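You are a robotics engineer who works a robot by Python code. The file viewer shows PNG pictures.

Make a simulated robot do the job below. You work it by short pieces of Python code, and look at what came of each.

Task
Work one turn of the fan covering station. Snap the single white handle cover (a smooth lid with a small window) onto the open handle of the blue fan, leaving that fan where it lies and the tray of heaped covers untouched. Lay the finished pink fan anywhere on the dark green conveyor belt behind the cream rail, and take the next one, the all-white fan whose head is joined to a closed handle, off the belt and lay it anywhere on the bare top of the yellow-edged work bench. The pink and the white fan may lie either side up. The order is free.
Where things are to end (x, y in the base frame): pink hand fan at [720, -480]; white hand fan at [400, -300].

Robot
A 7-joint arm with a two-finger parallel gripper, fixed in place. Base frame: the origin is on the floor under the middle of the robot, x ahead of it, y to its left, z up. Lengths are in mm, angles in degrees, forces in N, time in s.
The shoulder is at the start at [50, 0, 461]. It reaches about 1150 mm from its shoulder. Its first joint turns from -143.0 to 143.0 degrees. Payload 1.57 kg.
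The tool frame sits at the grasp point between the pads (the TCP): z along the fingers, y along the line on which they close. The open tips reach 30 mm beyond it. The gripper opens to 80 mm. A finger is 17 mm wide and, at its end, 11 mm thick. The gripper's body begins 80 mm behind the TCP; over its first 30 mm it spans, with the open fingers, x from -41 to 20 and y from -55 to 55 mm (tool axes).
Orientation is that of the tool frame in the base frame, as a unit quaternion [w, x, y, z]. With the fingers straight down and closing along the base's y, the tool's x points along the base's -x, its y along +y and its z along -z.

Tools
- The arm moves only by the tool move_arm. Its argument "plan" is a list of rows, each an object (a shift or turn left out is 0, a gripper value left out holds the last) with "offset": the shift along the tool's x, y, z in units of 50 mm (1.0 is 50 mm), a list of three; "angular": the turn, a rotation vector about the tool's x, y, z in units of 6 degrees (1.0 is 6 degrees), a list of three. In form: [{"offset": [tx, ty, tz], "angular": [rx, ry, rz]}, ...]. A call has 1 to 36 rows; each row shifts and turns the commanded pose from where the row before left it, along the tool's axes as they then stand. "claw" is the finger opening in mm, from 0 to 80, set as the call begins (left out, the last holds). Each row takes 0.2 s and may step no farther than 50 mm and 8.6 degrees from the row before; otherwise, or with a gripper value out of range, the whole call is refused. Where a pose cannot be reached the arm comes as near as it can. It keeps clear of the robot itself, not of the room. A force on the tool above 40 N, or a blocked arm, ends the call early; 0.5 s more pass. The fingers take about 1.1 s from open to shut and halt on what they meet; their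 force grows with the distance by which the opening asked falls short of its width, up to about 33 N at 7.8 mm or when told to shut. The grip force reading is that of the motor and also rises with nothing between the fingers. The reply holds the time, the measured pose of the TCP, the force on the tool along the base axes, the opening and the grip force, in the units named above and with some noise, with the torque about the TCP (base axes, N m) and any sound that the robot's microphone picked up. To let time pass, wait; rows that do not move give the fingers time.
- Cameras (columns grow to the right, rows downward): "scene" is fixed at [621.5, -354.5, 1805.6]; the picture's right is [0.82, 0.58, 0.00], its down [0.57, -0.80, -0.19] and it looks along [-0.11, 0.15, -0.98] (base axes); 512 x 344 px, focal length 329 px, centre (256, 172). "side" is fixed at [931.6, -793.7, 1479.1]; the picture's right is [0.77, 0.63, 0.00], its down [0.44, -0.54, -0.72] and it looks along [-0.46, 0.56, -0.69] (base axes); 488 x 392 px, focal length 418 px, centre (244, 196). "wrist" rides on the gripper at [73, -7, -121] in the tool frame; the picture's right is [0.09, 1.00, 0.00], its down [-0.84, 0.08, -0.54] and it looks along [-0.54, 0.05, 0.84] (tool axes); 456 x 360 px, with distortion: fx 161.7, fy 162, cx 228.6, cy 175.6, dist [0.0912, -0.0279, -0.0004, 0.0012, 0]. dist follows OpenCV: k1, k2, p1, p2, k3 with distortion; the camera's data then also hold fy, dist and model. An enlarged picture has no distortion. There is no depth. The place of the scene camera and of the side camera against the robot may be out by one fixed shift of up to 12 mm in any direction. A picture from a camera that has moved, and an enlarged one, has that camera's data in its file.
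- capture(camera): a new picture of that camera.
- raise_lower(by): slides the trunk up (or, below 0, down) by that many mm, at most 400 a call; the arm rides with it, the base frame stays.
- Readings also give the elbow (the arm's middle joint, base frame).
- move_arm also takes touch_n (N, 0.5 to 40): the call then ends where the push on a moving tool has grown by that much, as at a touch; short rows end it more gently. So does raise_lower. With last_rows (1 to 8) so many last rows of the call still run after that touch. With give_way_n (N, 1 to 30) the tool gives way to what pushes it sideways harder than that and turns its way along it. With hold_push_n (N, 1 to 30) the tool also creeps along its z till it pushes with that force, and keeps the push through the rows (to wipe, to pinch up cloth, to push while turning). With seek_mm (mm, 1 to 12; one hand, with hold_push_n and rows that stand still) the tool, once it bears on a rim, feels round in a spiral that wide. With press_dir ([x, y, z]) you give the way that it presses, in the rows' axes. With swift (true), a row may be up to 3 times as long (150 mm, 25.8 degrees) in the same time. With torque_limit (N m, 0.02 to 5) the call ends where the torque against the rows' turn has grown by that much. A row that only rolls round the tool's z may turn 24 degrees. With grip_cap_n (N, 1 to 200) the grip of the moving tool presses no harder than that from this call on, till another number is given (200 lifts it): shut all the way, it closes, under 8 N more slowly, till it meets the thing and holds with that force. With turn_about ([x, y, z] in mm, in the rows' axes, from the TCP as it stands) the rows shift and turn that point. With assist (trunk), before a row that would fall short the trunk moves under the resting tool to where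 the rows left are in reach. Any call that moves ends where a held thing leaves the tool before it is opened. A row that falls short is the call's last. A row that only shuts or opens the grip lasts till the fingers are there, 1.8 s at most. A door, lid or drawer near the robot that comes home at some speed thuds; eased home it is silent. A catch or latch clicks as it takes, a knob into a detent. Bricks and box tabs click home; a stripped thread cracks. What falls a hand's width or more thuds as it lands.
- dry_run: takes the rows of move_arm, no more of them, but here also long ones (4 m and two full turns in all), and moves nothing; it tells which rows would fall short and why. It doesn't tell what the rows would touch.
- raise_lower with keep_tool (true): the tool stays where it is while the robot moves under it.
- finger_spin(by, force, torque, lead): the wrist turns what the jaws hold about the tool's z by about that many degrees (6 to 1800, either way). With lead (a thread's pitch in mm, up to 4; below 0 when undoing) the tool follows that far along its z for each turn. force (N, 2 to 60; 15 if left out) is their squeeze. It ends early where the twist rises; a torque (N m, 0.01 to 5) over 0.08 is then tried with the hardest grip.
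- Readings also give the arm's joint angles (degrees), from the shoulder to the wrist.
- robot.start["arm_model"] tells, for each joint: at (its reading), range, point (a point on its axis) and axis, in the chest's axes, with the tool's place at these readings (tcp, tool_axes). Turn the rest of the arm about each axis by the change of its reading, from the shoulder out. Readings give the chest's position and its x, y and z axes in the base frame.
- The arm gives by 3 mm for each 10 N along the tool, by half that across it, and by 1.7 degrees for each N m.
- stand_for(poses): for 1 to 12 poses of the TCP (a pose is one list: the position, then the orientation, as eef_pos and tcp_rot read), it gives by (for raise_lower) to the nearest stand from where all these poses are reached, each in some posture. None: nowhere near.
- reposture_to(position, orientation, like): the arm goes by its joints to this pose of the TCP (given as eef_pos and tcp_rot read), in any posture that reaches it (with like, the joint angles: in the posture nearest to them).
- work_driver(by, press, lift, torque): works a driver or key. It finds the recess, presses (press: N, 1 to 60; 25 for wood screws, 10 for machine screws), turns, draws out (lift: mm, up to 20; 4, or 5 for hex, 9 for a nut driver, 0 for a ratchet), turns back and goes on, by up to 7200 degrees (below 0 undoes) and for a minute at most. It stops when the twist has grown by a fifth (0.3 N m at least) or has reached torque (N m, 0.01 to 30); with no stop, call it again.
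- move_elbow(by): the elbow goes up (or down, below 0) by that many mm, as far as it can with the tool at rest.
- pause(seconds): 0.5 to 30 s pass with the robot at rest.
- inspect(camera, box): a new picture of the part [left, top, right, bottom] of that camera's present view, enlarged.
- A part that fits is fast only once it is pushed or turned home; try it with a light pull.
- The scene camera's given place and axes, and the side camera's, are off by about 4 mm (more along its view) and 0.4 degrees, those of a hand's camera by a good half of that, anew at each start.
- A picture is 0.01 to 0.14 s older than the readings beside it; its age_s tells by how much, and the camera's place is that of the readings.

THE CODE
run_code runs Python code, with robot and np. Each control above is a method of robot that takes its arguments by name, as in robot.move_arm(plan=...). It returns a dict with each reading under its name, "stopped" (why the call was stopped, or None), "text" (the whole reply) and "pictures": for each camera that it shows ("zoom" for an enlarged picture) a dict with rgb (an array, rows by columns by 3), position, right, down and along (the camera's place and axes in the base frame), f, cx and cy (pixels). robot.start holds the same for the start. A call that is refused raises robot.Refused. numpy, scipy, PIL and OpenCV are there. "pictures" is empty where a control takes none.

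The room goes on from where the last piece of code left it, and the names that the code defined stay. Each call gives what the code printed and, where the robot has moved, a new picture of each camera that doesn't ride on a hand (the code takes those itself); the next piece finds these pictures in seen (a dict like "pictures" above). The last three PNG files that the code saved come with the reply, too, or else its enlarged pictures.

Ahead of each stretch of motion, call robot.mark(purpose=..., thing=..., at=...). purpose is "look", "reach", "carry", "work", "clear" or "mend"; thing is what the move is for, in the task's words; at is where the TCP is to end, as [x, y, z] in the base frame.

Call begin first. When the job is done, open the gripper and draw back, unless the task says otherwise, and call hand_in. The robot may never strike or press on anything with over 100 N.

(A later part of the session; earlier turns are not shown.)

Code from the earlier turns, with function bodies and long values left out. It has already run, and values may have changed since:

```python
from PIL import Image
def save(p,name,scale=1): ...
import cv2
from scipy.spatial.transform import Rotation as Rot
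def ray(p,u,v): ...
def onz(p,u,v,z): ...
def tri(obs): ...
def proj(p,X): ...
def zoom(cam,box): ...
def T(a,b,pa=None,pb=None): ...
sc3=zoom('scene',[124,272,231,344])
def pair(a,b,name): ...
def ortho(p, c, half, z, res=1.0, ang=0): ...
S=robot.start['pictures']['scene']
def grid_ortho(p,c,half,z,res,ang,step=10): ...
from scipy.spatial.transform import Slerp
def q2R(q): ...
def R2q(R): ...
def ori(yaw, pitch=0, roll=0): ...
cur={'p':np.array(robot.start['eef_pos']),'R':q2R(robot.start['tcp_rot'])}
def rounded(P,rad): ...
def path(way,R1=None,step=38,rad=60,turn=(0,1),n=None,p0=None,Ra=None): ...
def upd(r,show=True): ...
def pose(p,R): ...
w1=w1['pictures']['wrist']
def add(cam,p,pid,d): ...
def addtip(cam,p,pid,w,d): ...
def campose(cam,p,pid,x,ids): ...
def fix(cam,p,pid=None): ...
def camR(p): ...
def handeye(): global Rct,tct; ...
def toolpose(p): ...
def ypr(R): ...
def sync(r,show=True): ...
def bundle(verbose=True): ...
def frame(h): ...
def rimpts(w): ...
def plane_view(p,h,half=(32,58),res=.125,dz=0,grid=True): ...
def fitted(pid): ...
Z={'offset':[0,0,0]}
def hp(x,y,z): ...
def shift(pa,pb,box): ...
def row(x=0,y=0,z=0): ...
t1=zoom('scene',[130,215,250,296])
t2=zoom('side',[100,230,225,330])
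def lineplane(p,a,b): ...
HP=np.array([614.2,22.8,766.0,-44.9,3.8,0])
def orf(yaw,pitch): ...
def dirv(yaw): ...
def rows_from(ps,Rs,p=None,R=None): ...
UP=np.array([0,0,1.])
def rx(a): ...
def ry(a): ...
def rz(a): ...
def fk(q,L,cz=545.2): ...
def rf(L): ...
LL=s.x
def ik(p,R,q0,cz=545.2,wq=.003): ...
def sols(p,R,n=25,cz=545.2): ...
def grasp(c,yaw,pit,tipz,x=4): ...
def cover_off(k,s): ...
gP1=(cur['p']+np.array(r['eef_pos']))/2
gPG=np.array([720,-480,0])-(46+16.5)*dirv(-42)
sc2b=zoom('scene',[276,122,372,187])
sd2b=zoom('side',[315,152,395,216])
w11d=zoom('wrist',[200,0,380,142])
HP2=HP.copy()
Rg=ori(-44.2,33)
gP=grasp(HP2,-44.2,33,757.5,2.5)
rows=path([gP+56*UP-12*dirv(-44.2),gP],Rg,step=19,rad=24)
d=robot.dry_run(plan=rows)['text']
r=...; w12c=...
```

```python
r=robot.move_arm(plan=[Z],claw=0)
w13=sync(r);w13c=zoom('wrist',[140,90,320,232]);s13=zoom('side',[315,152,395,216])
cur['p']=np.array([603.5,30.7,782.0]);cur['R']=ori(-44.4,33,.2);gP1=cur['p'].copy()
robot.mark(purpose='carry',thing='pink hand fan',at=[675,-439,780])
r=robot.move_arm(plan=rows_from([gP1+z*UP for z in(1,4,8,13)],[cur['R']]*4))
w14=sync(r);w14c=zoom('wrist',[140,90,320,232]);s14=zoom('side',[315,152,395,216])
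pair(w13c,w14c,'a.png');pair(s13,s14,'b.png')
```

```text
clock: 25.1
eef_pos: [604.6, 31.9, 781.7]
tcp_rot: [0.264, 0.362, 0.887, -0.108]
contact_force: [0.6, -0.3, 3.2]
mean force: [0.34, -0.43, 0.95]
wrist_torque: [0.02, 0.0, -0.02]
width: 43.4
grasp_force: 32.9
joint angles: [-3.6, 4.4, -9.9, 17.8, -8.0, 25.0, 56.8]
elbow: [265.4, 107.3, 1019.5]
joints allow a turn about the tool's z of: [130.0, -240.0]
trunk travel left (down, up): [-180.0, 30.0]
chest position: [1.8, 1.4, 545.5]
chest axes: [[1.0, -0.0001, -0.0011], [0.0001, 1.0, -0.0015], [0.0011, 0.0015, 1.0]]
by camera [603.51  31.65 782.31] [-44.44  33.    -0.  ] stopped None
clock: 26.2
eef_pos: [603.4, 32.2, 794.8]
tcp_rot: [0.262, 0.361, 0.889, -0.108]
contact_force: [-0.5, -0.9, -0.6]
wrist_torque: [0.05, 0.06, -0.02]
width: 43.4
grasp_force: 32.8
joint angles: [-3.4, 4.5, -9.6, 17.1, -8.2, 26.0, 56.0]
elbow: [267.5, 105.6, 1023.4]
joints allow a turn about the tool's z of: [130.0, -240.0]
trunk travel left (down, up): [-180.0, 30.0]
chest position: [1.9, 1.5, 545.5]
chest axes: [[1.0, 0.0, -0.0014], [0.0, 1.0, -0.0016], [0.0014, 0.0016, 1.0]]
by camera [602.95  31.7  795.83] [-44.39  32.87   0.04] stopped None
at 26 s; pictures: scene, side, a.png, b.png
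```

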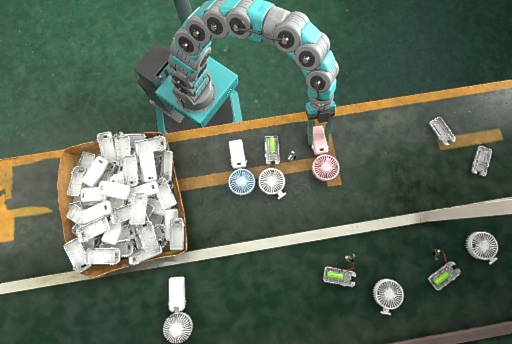

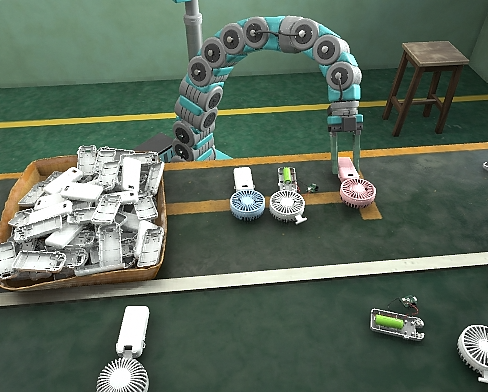

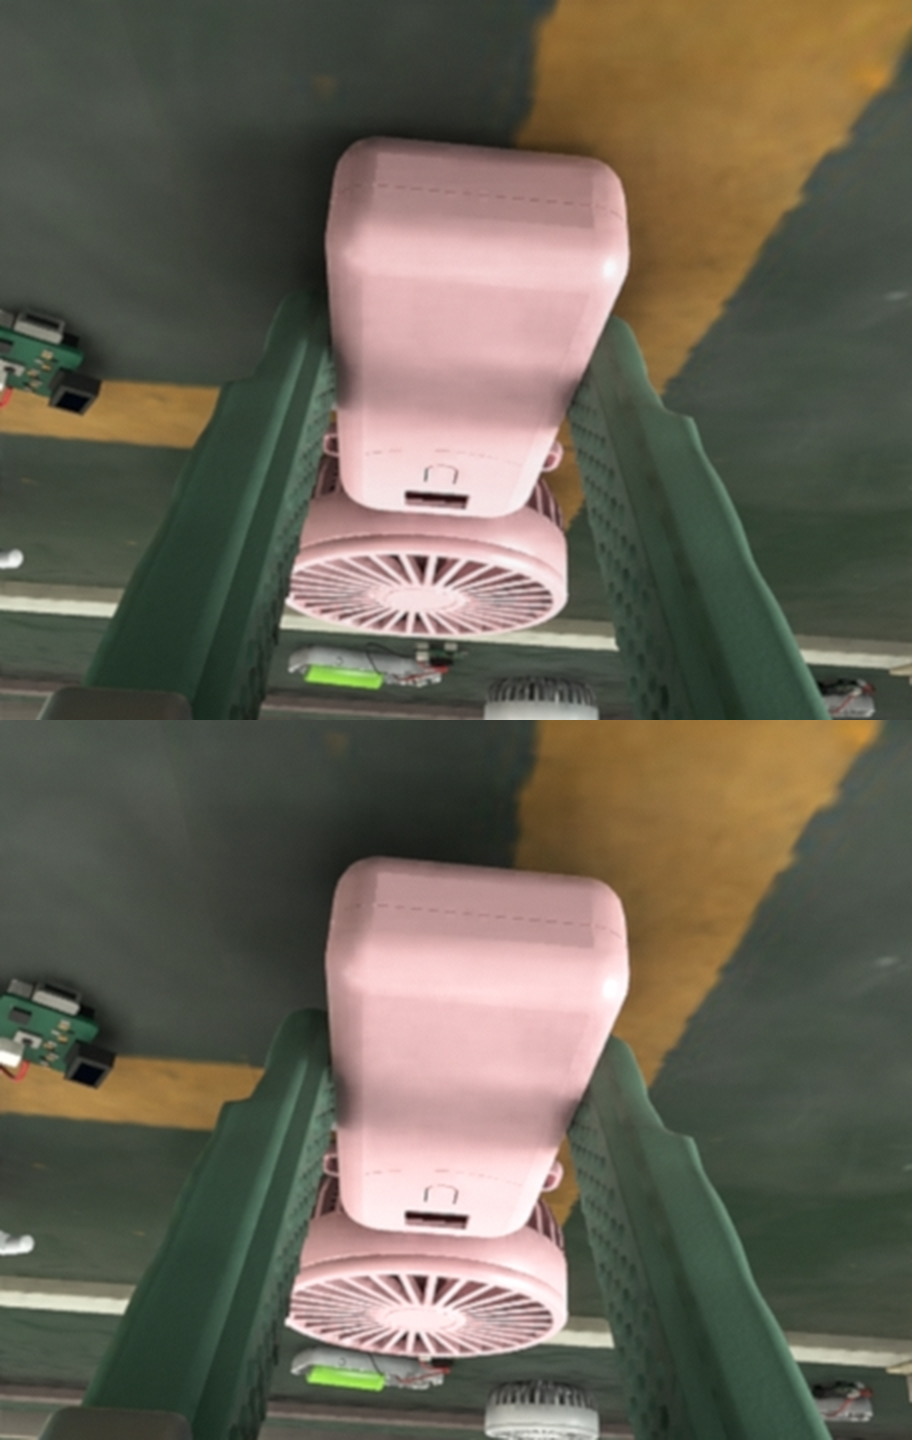

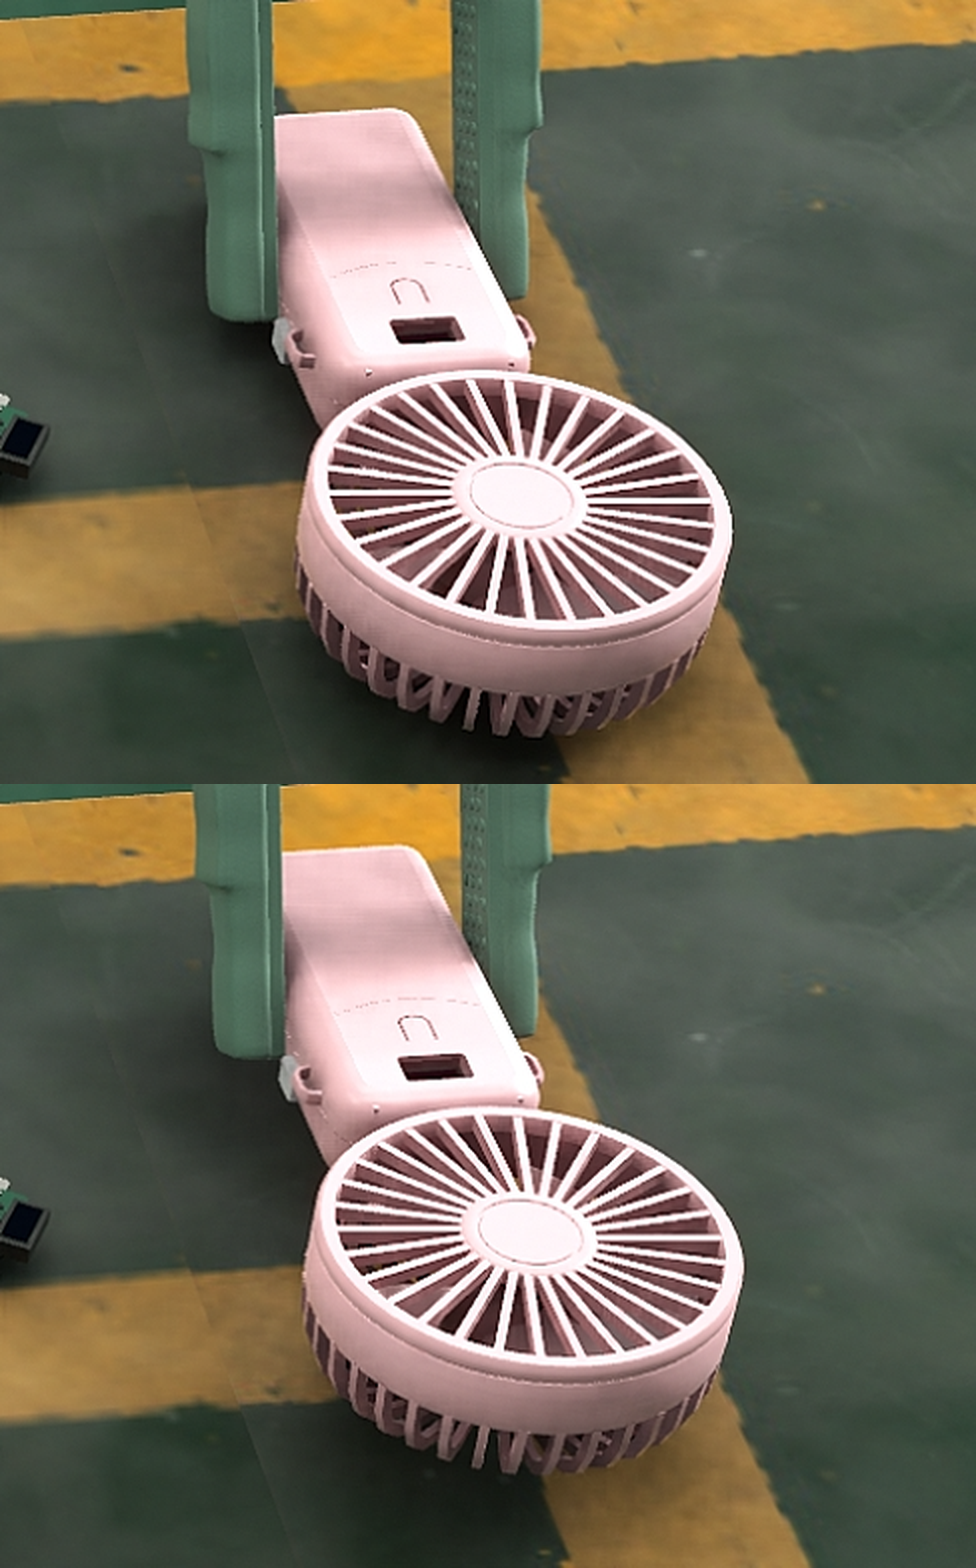

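```python
cur['p']=np.array([603.4,31.6,795.2]);cur['R']=ori(-44.4,32.9,0);gP1=np.array([603.6,31.5,782.1])
Rg=ori(-42,33);gPG=np.array([720,-480,0])-(46+14)*dirv(-42);gPG[2]=gP1[2]-2
rows=path([gP1+50*UP+[12,-15,0],(685,-150,834),gPG+46*UP+[0,30,0],gPG+8*UP],Rg,step=30,rad=[30,90,40],turn=(.15,.85))
d=robot.dry_run(plan=rows)['text'];print(len(rows),d)
if d.startswith('every'):
    robot.mark(purpose='carry',thing='pink hand fan',at=gPG.round(1).tolist())
    r=robot.move_arm(plan=rows)
    w15=sync(r);print(gPG);w15c=zoom('wrist',[140,90,320,232]);save(w15c,'a.png',2)
```

```text
20 every row is in reach
clock: 31.1
eef_pos: [678.8, -438.5, 788.7]
tcp_rot: [0.267, 0.34, 0.896, -0.101]
contact_force: [-0.8, -0.1, 0.2]
wrist_torque: [0.09, 0.03, 0.0]
width: 43.4
grasp_force: 32.8
joint angles: [15.7, 16.3, 9.4, 2.2, -16.5, 28.9, 3.8]
elbow: [391.4, -206.3, 935.5]
joints allow a turn about the tool's z of: [170.0, -180.0]
trunk travel left (down, up): [-180.0, 30.0]
chest position: [1.6, -1.4, 546.1]
chest axes: [[1.0, 0.0, -0.0022], [0.0, 1.0, 0.0007], [0.0022, -0.0007, 1.0]]
by camera [ 677.58 -438.31  788.5 ] [-41.66  32.95   0.02] stopped None
[ 675.41131047 -439.85216362  780.1       ]
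at 31 s; pictures: scene, side, a.png
```

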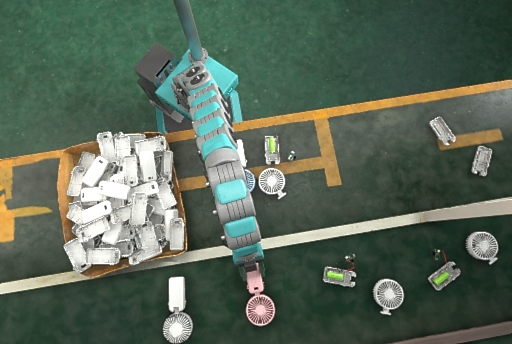

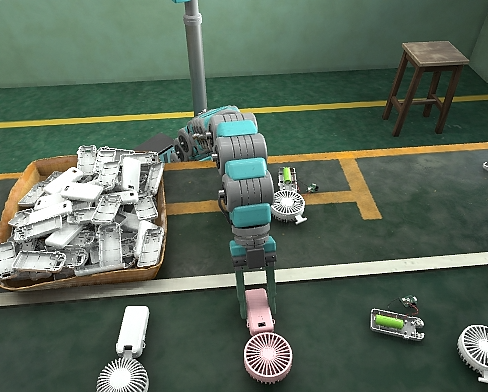

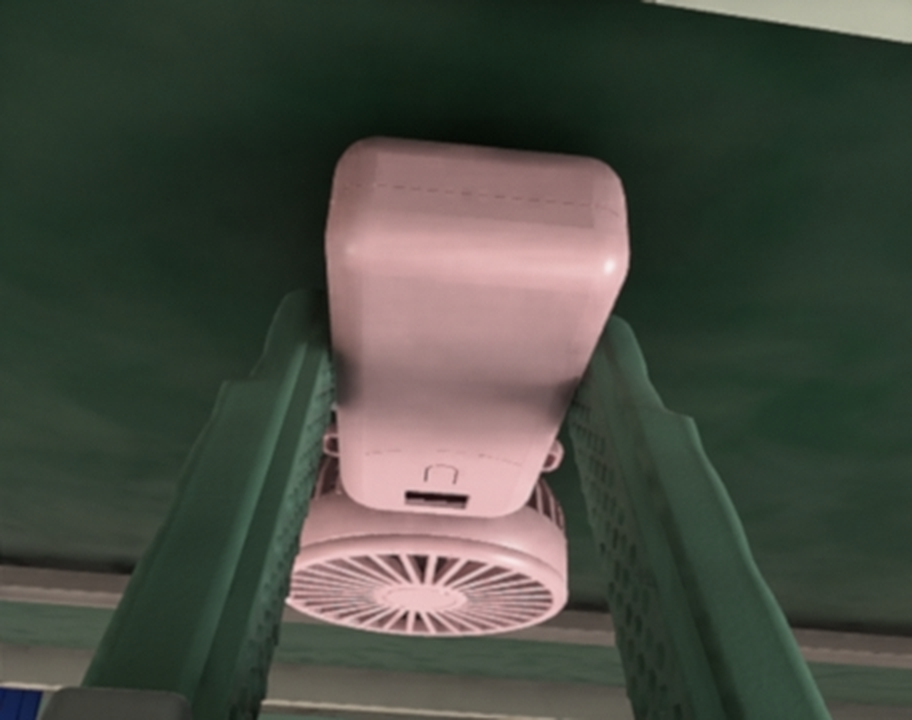

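```python
def avg(r):
    cur['p']=(cur['p']+np.array(r['eef_pos']))/2;cur['R']=Rot.concatenate([cur['R'],q2R(r['tcp_rot'])]).mean()
avg(r);p=cur['p'].copy()
r=robot.move_arm(plan=rows_from([p-z*UP for z in(3,5.5,7.5,9,10.5,12,13.5)],[cur['R']]*7),touch_n=3)
w16=sync(r)
```

```text
clock: 32.5
eef_pos: [678.1, -439.1, 782.2]
tcp_rot: [0.266, 0.34, 0.896, -0.101]
contact_force: [-0.5, 0.7, 2.3]
wrist_torque: [0.03, 0.0, -0.01]
width: 43.4
grasp_force: 32.9
joint angles: [15.6, 15.9, 9.6, 3.1, -17.0, 28.1, 4.4]
elbow: [386.2, -204.4, 937.8]
joints allow a turn about the tool's z of: [170.0, -180.0]
trunk travel left (down, up): [-180.0, 30.0]
chest position: [1.5, -1.4, 546.1]
chest axes: [[1.0, -0.0001, -0.002], [0.0001, 1.0, 0.0007], [0.002, -0.0007, 1.0]]
stopped in row 5: the force on the tool changed by as much as was asked; the commanded pose now lies on the row's line, as far along as the tool got
by camera [ 678.32 -438.81  782.79] [-41.69  33.03   0.03] stopped stopped in row 5: the force on the tool changed by as much as was asked; the commanded pose now lies on the row's line, as far along as the tool got
at 33 s; pictures: scene, side
```

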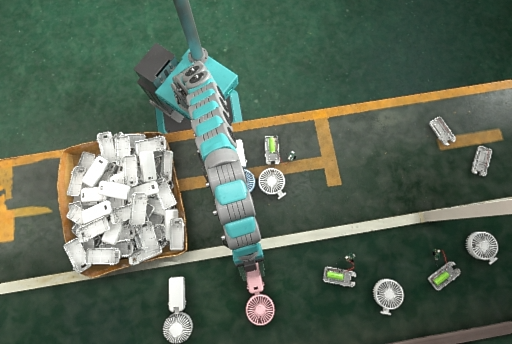

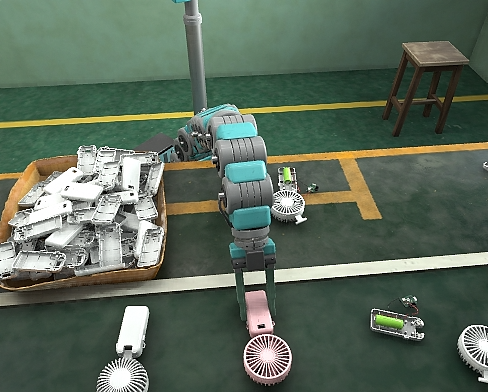

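```python
robot.mark(purpose='clear',thing='pink hand fan',at=[655,-419,828])
r=robot.move_arm(plan=[Z],claw=66)
w17=sync(r);avg(r)
k17=zoom('scene',[150,252,286,344]);s17=zoom('side',[210,280,310,360]);sc3b=zoom('scene',[124,272,231,344])
print('white moved px',shift(sc3,sc3b,(400,250,620,450)))
for s in(-1,1):
    X=cur['p']+cur['R'].apply([-7.9,s*33.9,29.9]);print(proj(fix('side',s17),X)*2,proj(fix('scene',k17),X)*2)
save(k17,'a.png',2);save(s17,'b.png',2)
```

```text
clock: 33.5
eef_pos: [678.3, -440.2, 781.4]
tcp_rot: [0.267, 0.34, 0.896, -0.101]
contact_force: [-0.7, 0.4, -0.1]
mean force: [-0.11, 0.49, 0.46]
wrist_torque: [0.0, -0.04, -0.01]
width: 66.4
grasp_force: 0.2
joint angles: [15.7, 16.0, 9.6, 2.9, -16.8, 28.3, 4.1]
elbow: [388.1, -202.0, 935.7]
joints allow a turn about the tool's z of: [170.0, -180.0]
trunk travel left (down, up): [-180.0, 30.0]
chest position: [1.6, -1.4, 546.1]
chest axes: [[1.0, 0.0, -0.0022], [0.0, 1.0, 0.0007], [0.0022, -0.0007, 1.0]]
by camera [ 677.8  -439.82  782.77] [-41.74  32.89   0.08] stopped None
white moved px (array([0., 0.]), 0.9918615221977234)
[[299.15108192 402.62762693]] [[698.14671553 216.60296394]]
[[636.8908516  354.27391513]] [[859.24697565 178.99114438]]
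at 34 s; pictures: scene, side, a.png, b.png
```

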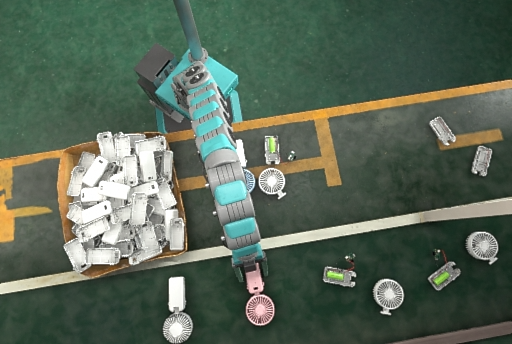

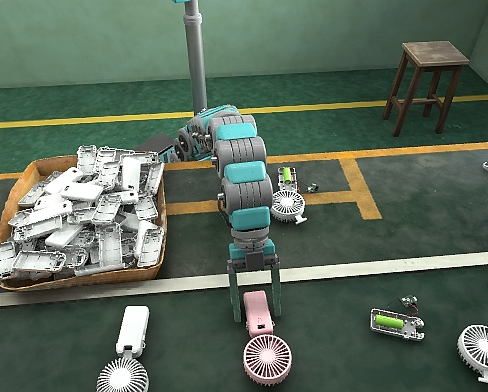

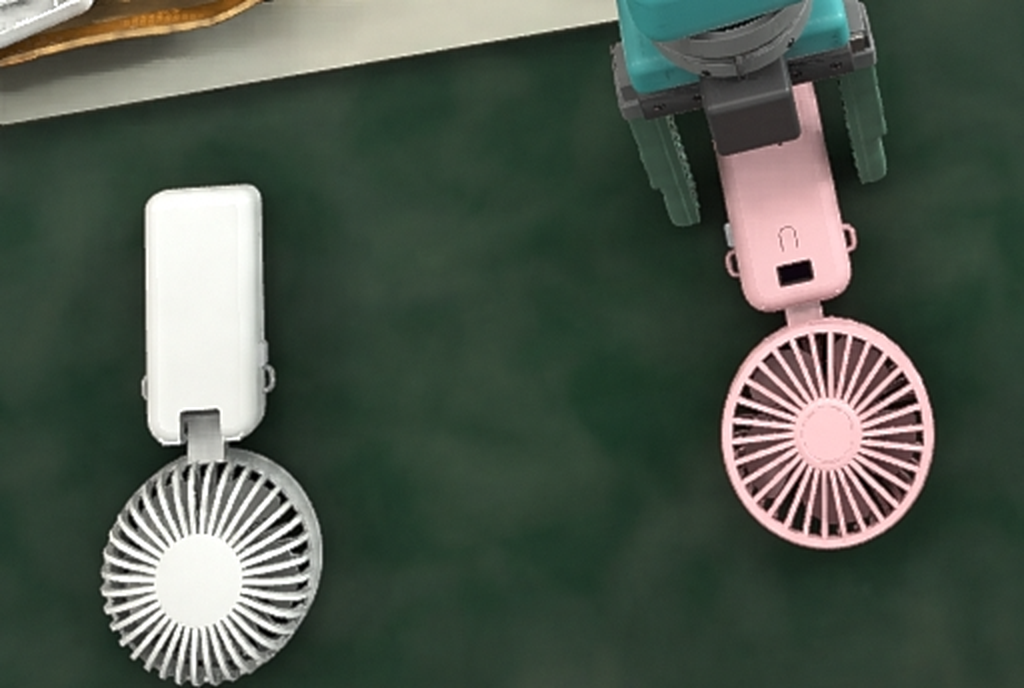

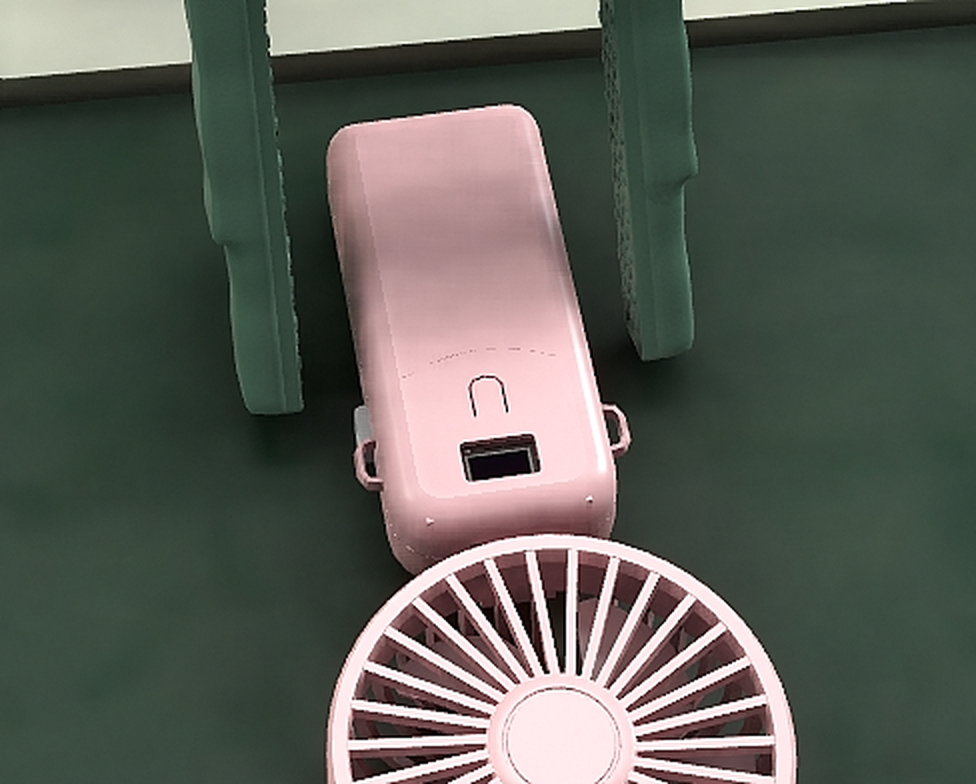

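```python
Rg=ori(-49.5,33);gW=grasp((531.7,-626.3),-49.5,33,757.8,2.5)
rows=path([cur['p']-cur['R'].apply([0,0,58]),gW-Rg.apply([0,0,60]),gW],Rg,step=30,rad=[26,26],turn=(.15,.8))
d=robot.dry_run(plan=rows)['text'];print(len(rows),d)
if d.startswith('every'):
    robot.mark(purpose='reach',thing='white hand fan',at=gW.round(1).tolist())
    r=robot.move_arm(plan=rows)
    w18=sync(r);avg(r);print(gW)
    w18c=zoom('wrist',[140,90,320,232]);save(w18c,'a.png',2);s18=zoom('side',[70,270,200,375]);save(s18,'b.png',2);save(w18,'c.png',2)
```

```text
13 every row is in reach
clock: 36.6
eef_pos: [517.4, -610.8, 790.0]
tcp_rot: [0.258, 0.4, 0.872, -0.116]
contact_force: [0.0, 0.1, -0.8]
wrist_torque: [-0.01, -0.01, 0.01]
width: 66.4
grasp_force: 0.1
joint angles: [30.7, 18.0, 12.2, -1.2, -10.7, 31.5, -9.9]
elbow: [314.0, -314.0, 918.2]
joints allow a turn about the tool's z of: [180.0, -170.0]
the upper arm leant on something, up to 12 N
trunk travel left (down, up): [-181.0, 29.0]
chest position: [1.2, -1.9, 545.9]
chest axes: [[1.0, -0.0001, -0.0016], [0.0001, 1.0, 0.0016], [0.0016, -0.0016, 1.0]]
stops so far: 1
stopped in row 13: the arm was blocked (upper arm on something outside); the commanded pose is now the measured one
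by camera [ 517.35 -613.63  791.22] [-49.38  32.77   0.19] stopped stopped in row 13: the arm was blocked (upper arm on something outside); the commanded pose is now the measured one
[ 522.71217737 -615.77661177  782.96011704]
at 37 s; pictures: scene, side, a.png, b.png, c.png
```

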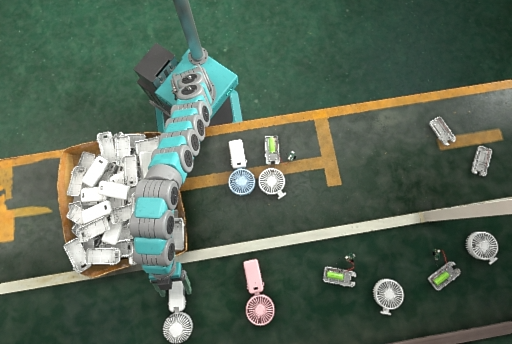

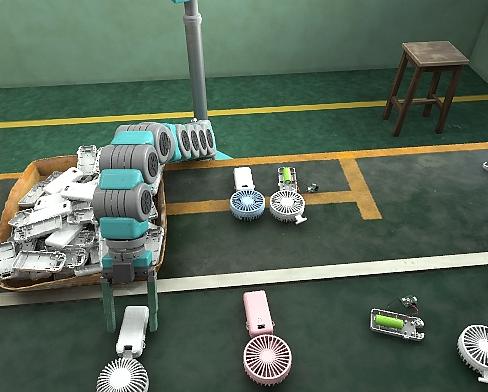

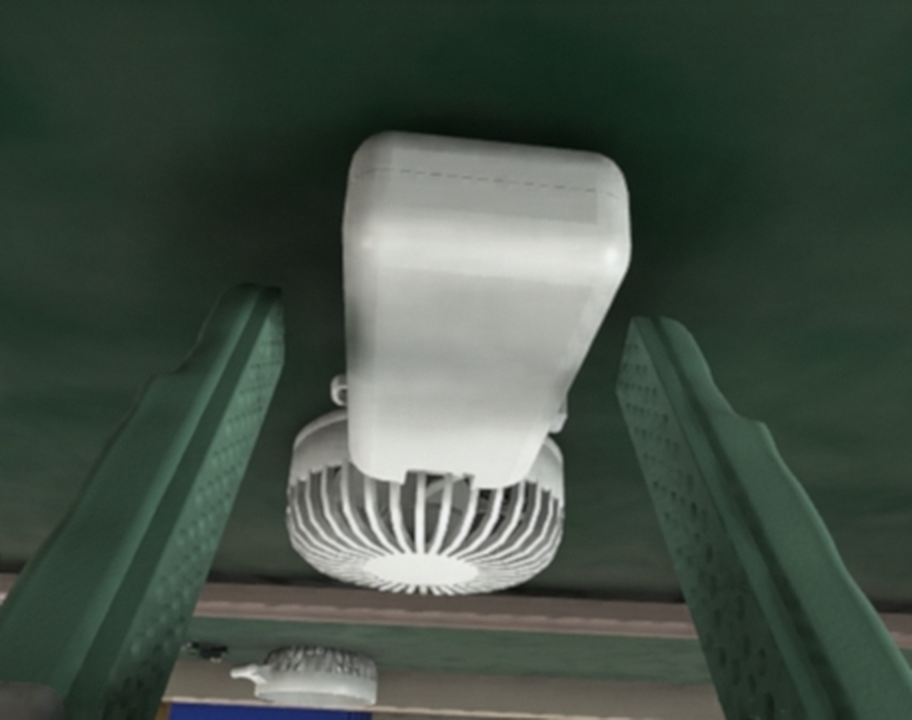

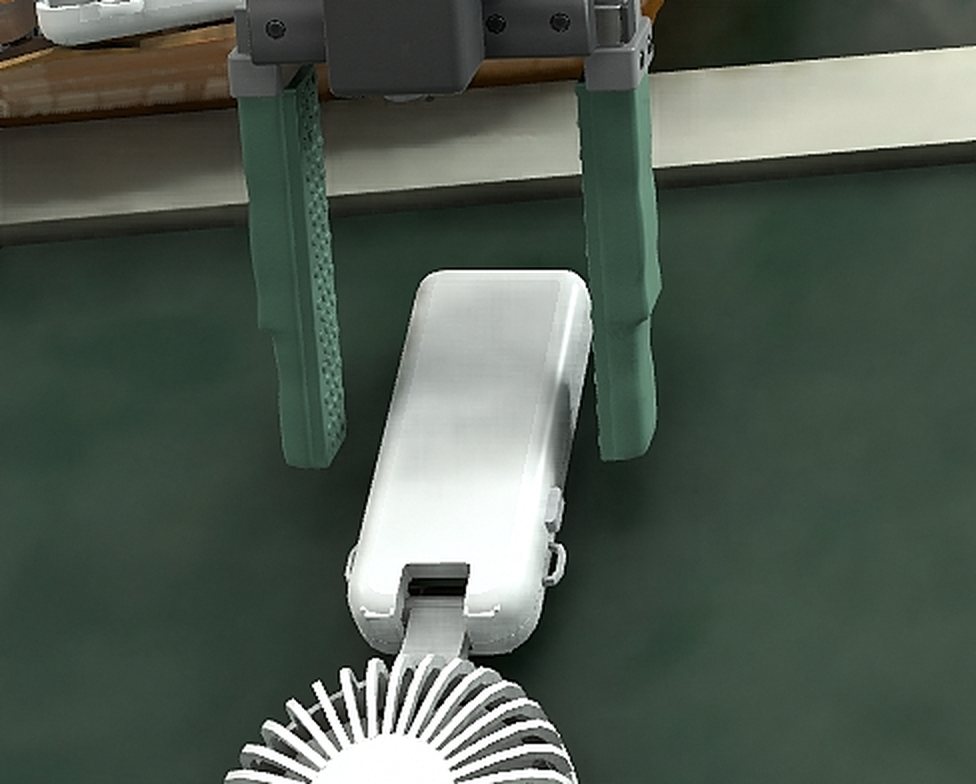

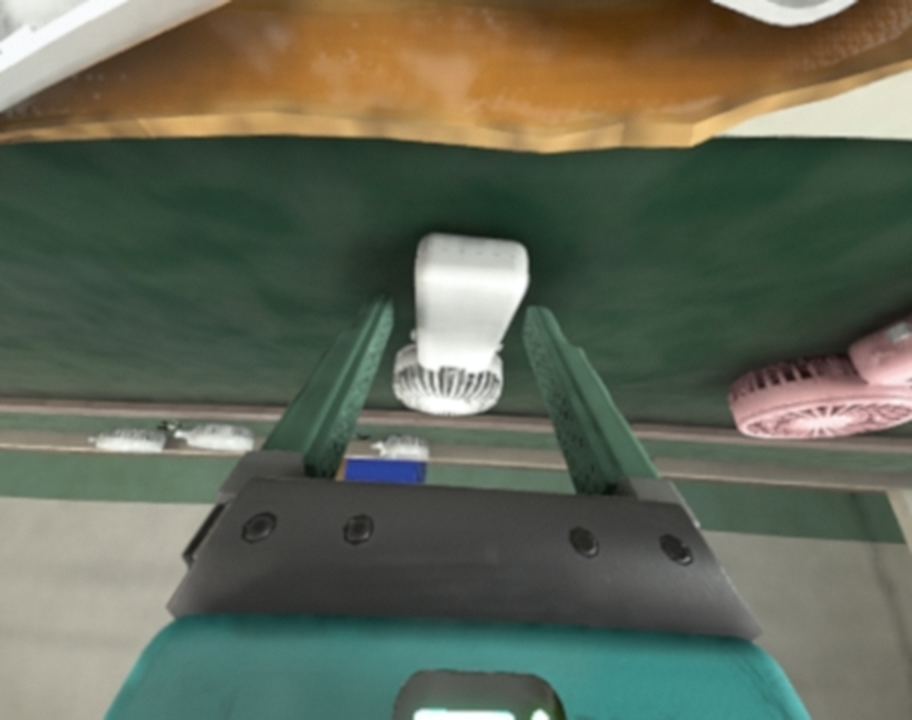

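```python
qn=np.array(r['joint angles']);P,M,pts=fk(qn,LL,545.9);print(P.round(1));print(pts.round())
u1=zoom('scene',[110,90,230,171]);u2=zoom('side',[100,110,220,206]);save(u1,'a.png',2);save(u2,'b.png',2)
Sf=fix('scene',S)
e1,e2=onz(Sf,510/3,399/3,750),onz(Sf,960/3,325/3,750);print('bench edge',e1.round(),e2.round())
wf=fix('wrist',w1,1);sdf=fix('side',robot.start['pictures']['side'])
A=np.hstack([cv2.resize(robot.start['pictures']['scene']['rgb'][110:290,40:210],None,fx=4,fy=4,interpolation=cv2.INTER_CUBIC),cv2.resize(seen['scene']['rgb'][110:290,40:210],None,fx=4,fy=4,interpolation=cv2.INTER_CUBIC)])
Image.fromarray(A).save('c.png')
t1b=zoom('scene',[130,215,250,296]);print(shift(robot.start['pictures']['scene'],seen['scene'],(120,280,250,540)),shift(robot.start['pictures']['side'],seen['side'],(10,310,170,560)))
```

```text
[ 519.7 -611.3  794. ]
[[  50.    0.  543.]
 [  69.  -11.  613.]
 [ 107.  -33.  673.]
 [ 157.  -64.  715.]
 [ 198. -105.  756.]
 [ 229. -159.  795.]
 [ 259. -211.  835.]
 [ 287. -262.  876.]
 [ 315. -313.  918.]
 [ 366. -408.  999.]
 [ 405. -469. 1006.]
 [ 442. -523.  975.]]
bench edge [ 190. -240.  750.] [553. 131. 750.]
(array([0., 0.]), 0.9867324829101562) (array([0., 0.]), 0.9854207634925842)
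at 37 s; pictures: a.png, b.png, c.png
```

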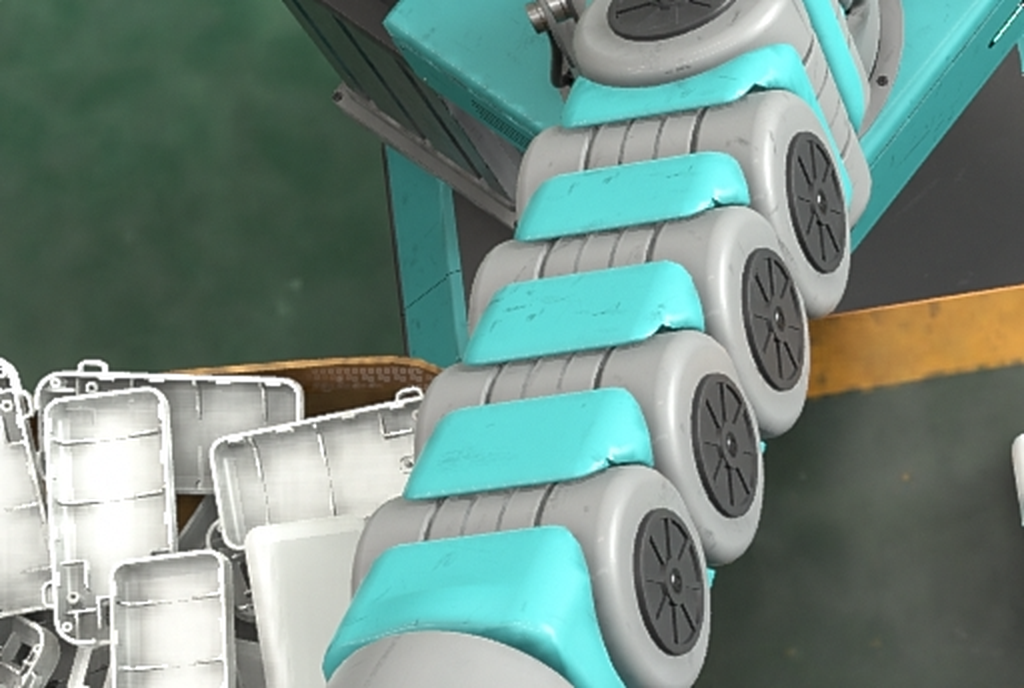

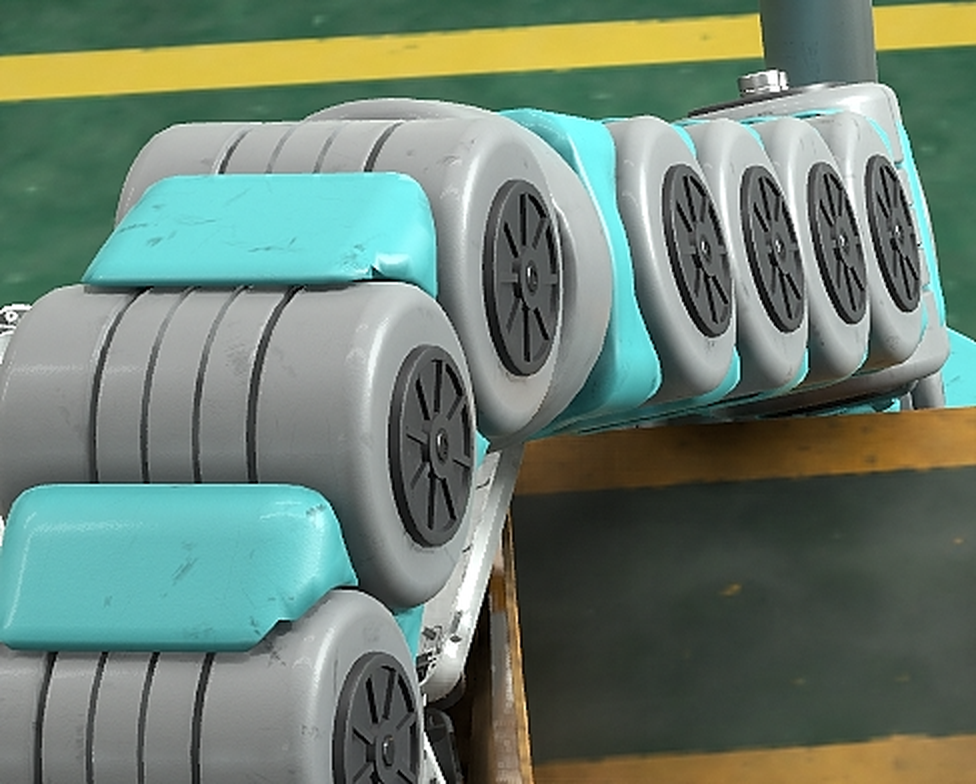

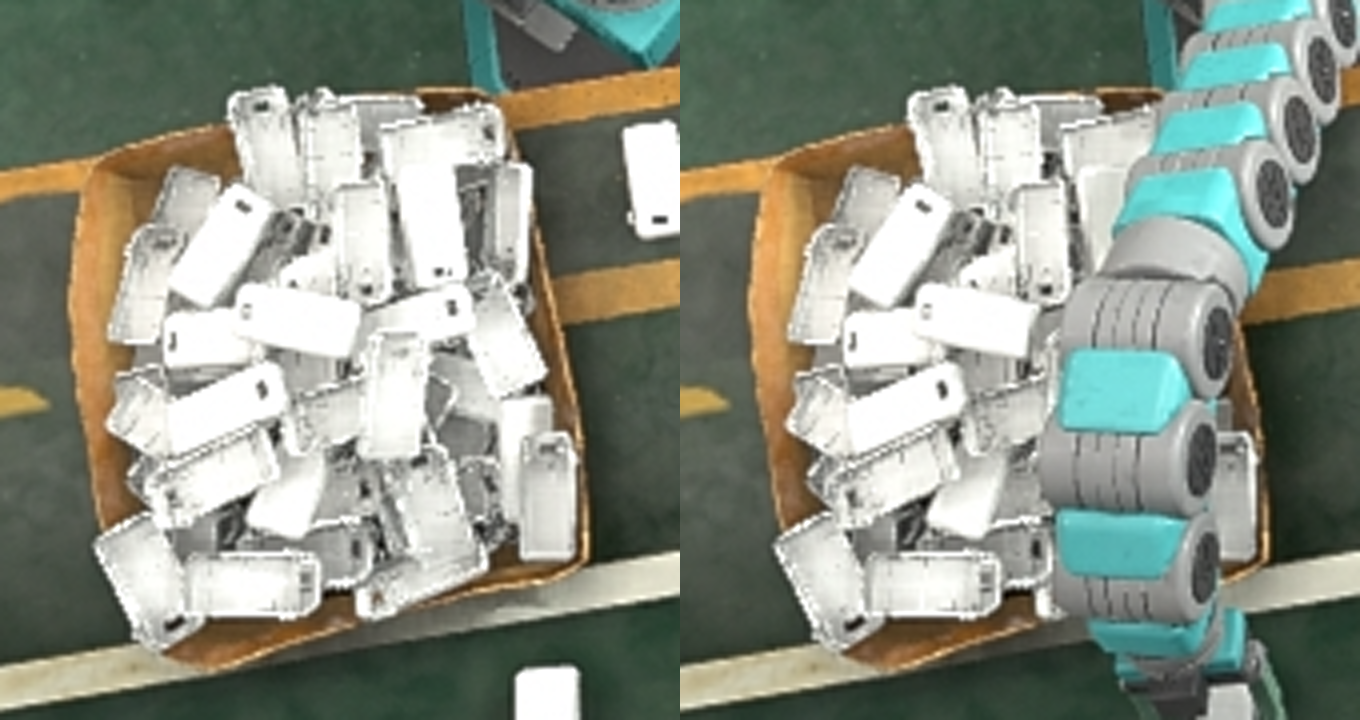

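```python
def frames(q,cz):
    q=np.radians(q);x0,z0,a2,b23,a3,b34,a4,b46,a6,tl=LL
    p=np.array([50.,0.3,cz]);R=rz(-q[0]);p=p+R@[x0,0,z0];out=[]
    for f,a,ds in((ry,q[1],(a2,a2,b23)),(rx,q[2],(a3,b34)),(ry,q[3],(a4,a4,a4,b46))):
        for d in ds: R=R@f(a);out.append((p,R,d,f is ry));p=p+R[:,2]*d
    R=R@rz(q[4])
    for d in(a6,a6,60): R=R@ry(q[5]);out.append((p,R,d,True));p=p+R[:,2]*d
    return out
th=np.linspace(0,2*np.pi,24,endpoint=False)
def surf(q,cz):
    S_=[]
    for p,R,d,isy in frames(q,cz):
        for w in(-50,0,50):
            c=np.c_[38*np.cos(th),0*th+w,38*np.sin(th)] if isy else np.c_[0*th+w,38*np.cos(th),38*np.sin(th)]
            S_.append(p+c@R.T)
        for t in np.linspace(0,d,7): S_.append(p+np.array([[sx*35,sy*40,t] for sx in(-1,1) for sy in(-1,0,1)])@R.T)
    return np.vstack(S_)
nb=np.array([.715,-.699,0]);tb=np.array([.699,.715,0])
def clear(q,cz):
    X=surf(q,cz);a=-(X-e1)@nb;b=np.maximum(X[:,2]-750,700-X[:,2])
    db=np.where((a<0)&(b<0),np.maximum(a,b),np.hypot(np.maximum(a,0),np.maximum(b,0)))
    c=(X-[220,-272,0])@np.array([.672,.741,0]);D=np.c_[a+15,c,X[:,2]-815]
    dt=np.where(D.max(1)<0,D.max(1),np.linalg.norm(np.maximum(D,0),axis=1))
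    return round(db.min(),1),round(dt.min(),1)
print('now',clear(qn,545.9),'pink place',clear([15.7,16,9.6,2.9,-16.8,28.3,4.1],546))
off=fk(qn,LL,545.9)[0]-cur['p'];print(off)
def track(q,p0,R0_,cz0,p1,R1,cz1,n=8):
    sl=Slerp([0,1],Rot.concatenate([R0_,R1]))
    for t in np.linspace(0,1,n+1)[1:]: q,e=ik(p0+(p1-p0)*t+off,sl(t),q,cz0+(cz1-cz0)*t,wq=.05)
    return q,e
for cz in(545.9,574):
    q1,e=track(qn,cur['p'],cur['R'],545.9,cur['p'],cur['R'],cz);print(cz,q1.round(1),clear(q1,cz))
    for pit in(33,35,37,39):
        g=grasp((531.7,-626.3),-49.5,pit,757.8,2.5);q2,e=track(q1,cur['p'],cur['R'],cz,g,ori(-49.5,pit),cz)
        print('  ',pit,q2.round(1),round(e,1),clear(q2,cz),'camera low',(g+ori(-49.5,pit).apply([82,-7,-118])).round())
```

```text
now (np.float64(10.8), np.float64(17.7)) pink place (np.float64(39.5), np.float64(111.9))
[2.30215531 0.88983581 3.37408065]
545.9 [ 31.1  18.3  12.   -1.6 -10.3  31.9  -9.9] (np.float64(7.4), np.float64(15.8))
   33 [ 30.8  18.5  12.1  -1.6 -10.3  31.5  -9.5] 0.0 (np.float64(3.9), np.float64(14.2)) camera low [ 431. -519.  837.]
   35 [ 29.2  16.5  13.    1.6 -13.5  28.3  -8.6] 0.0 (np.float64(29.9), np.float64(23.9)) camera low [ 429. -517.  832.]
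   37 [ 29.   15.   13.4   4.1 -15.6  25.8  -7.3] 0.0 (np.float64(49.3), np.float64(25.7)) camera low [ 428. -515.  827.]
   39 [ 29.4  13.8  13.5   6.1 -17.2  23.6  -5.9] 0.0 (np.float64(64.9), np.float64(29.8)) camera low [ 426. -513.  821.]
574 [ 29.3  16.1  13.4   2.7 -14.1  27.9  -8.5] (np.float64(53.7), np.float64(33.8))
   33 [ 29.1  16.5  13.4   2.7 -14.   27.6  -8.2] 0.0 (np.float64(50.1), np.float64(32.8)) camera low [ 431. -519.  837.]
   35 [ 29.   15.1  13.8   4.9 -16.   25.3  -7. ] 0.0 (np.float64(65.4), np.float64(38.5)) camera low [ 429. -517.  832.]
   37 [ 29.2  14.   14.    6.7 -17.7  23.2  -5.7] 0.0 (np.float64(77.7), np.float64(46.1)) camera low [ 428. -515.  827.]
   39 [ 29.7  13.1  14.    8.3 -19.1  21.3  -4.3] 0.0 (np.float64(88.3), np.float64(55.2)) camera low [ 426. -513.  821.]
at 37 s; pictures: none, as the robot has not moved
```

```python
robot.mark(purpose='mend',thing='white hand fan',at=gW.round(1).tolist())
r=robot.raise_lower(by=28,keep_tool=True)
w19=sync(r);avg(r);qn=np.array(r['joint angles']);cz=r['chest position'][2];print(clear(qn,cz))
w19c=zoom('wrist',[140,90,320,232]);save(w19c,'a.png',2)
HW=np.array([531.7,-626.3,763,-49.5,2,0])
Image.fromarray(np.hstack([plane_view(fix('wrist',w19c),HW,(32,62),dz=dz) for dz in(0,15)]+[plane_view(fix('wrist',w12c),HP2,(32,62),dz=0)])).save('b.png')
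```

```text
clock: 37.9
eef_pos: [518.6, -611.6, 790.6]
tcp_rot: [0.258, 0.399, 0.872, -0.115]
contact_force: [0.3, -0.5, -1.4]
wrist_torque: [-0.02, 0.02, -0.01]
width: 66.4
grasp_force: 0.1
joint angles: [29.0, 16.1, 13.6, 2.8, -14.3, 27.8, -8.7]
elbow: [300.4, -307.4, 951.6]
the forearm leant on something, up to 10 N
trunk travel left (down, up): [-209.0, 1.0]
chest position: [1.3, -1.7, 573.1]
chest axes: [[1.0, 0.0, -0.0015], [0.0, 1.0, 0.0016], [0.0015, -0.0016, 1.0]]
stops so far: 1
by camera [ 517.02 -612.05  788.98] [-49.35  32.56   0.25] stopped None
(np.float64(53.7), np.float64(33.4))
at 38 s; pictures: scene, side, a.png, b.png
```

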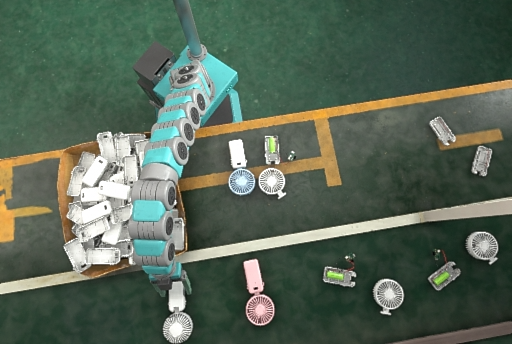

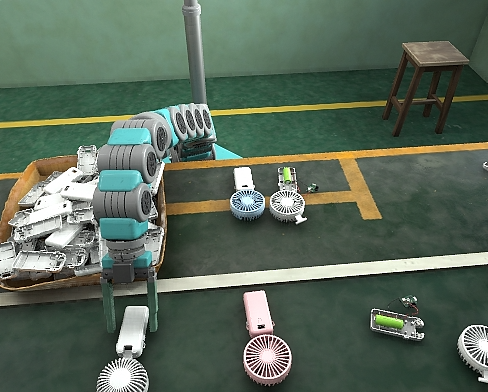

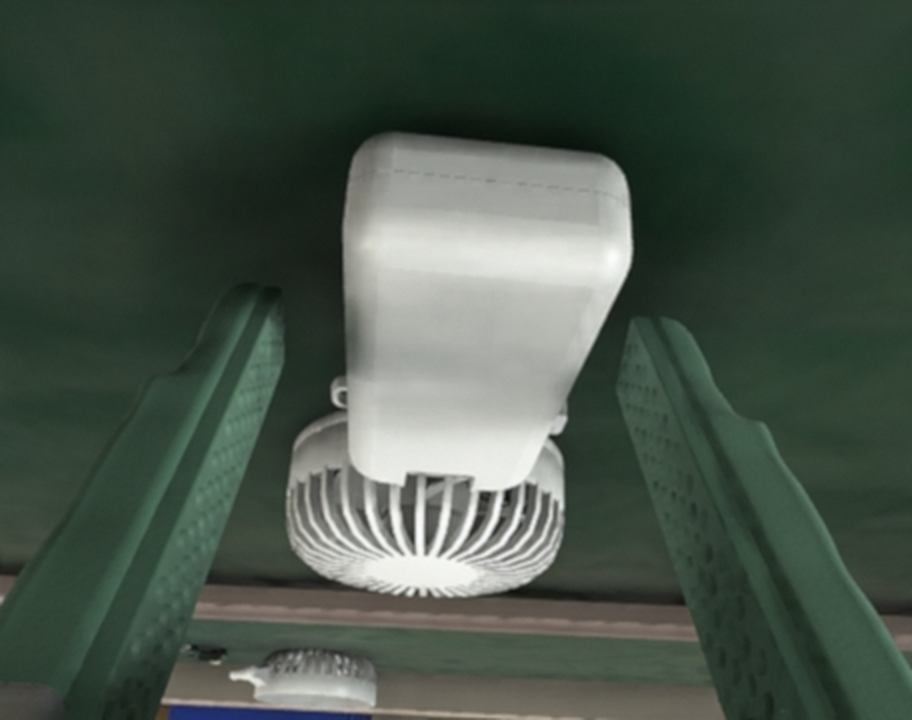

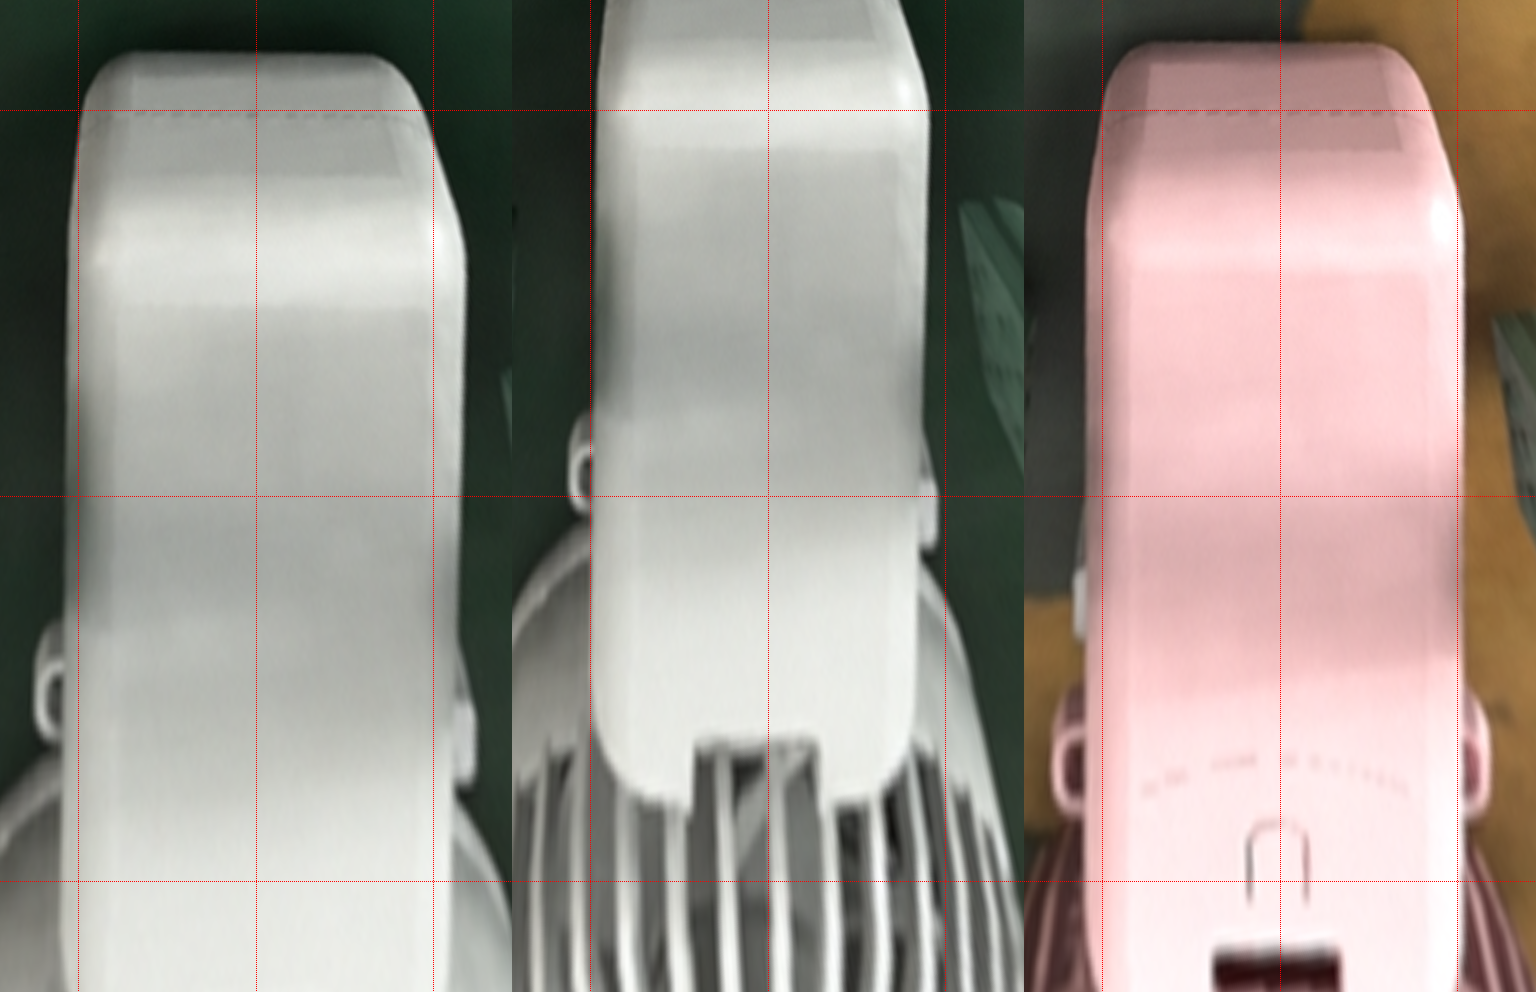

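```python
r=robot.pause(seconds=0.5);w20=sync(r);avg(r)
t1b=zoom('scene',[130,215,250,296]);t2b=zoom('side',[100,230,225,330])
print('tray corner shift px',shift(t1,t1b,(440,20,500,290)),shift(t2,t2b,(485,10,540,250)))
pair(t1,t1b,'a.png');u2b=zoom('side',[100,90,220,186]);save(u2b,'b.png',2)
```

```text
clock: 38.4
eef_pos: [518.6, -611.6, 791.0]
tcp_rot: [0.258, 0.399, 0.872, -0.115]
contact_force: [0.2, 0.1, 0.2]
mean force: [0.26, -0.33, -0.13]
wrist_torque: [-0.03, 0.01, 0.0]
width: 66.4
grasp_force: 0.1
joint angles: [29.0, 16.1, 13.6, 2.8, -14.3, 27.8, -8.7]
elbow: [300.4, -307.4, 951.6]
trunk travel left (down, up): [-209.0, 1.0]
chest position: [1.3, -1.7, 573.1]
chest axes: [[1.0, 0.0, -0.0015], [0.0, 1.0, 0.0016], [0.0015, -0.0016, 1.0]]
stops so far: 1
by camera [ 517.06 -612.07  789.37] [-49.35  32.61   0.25] stopped None
tray corner shift px (array([0., 0.]), 0.9847047328948975) (array([0., 0.]), 0.9805518388748169)
at 38 s; pictures: scene, side, a.png, b.png
```

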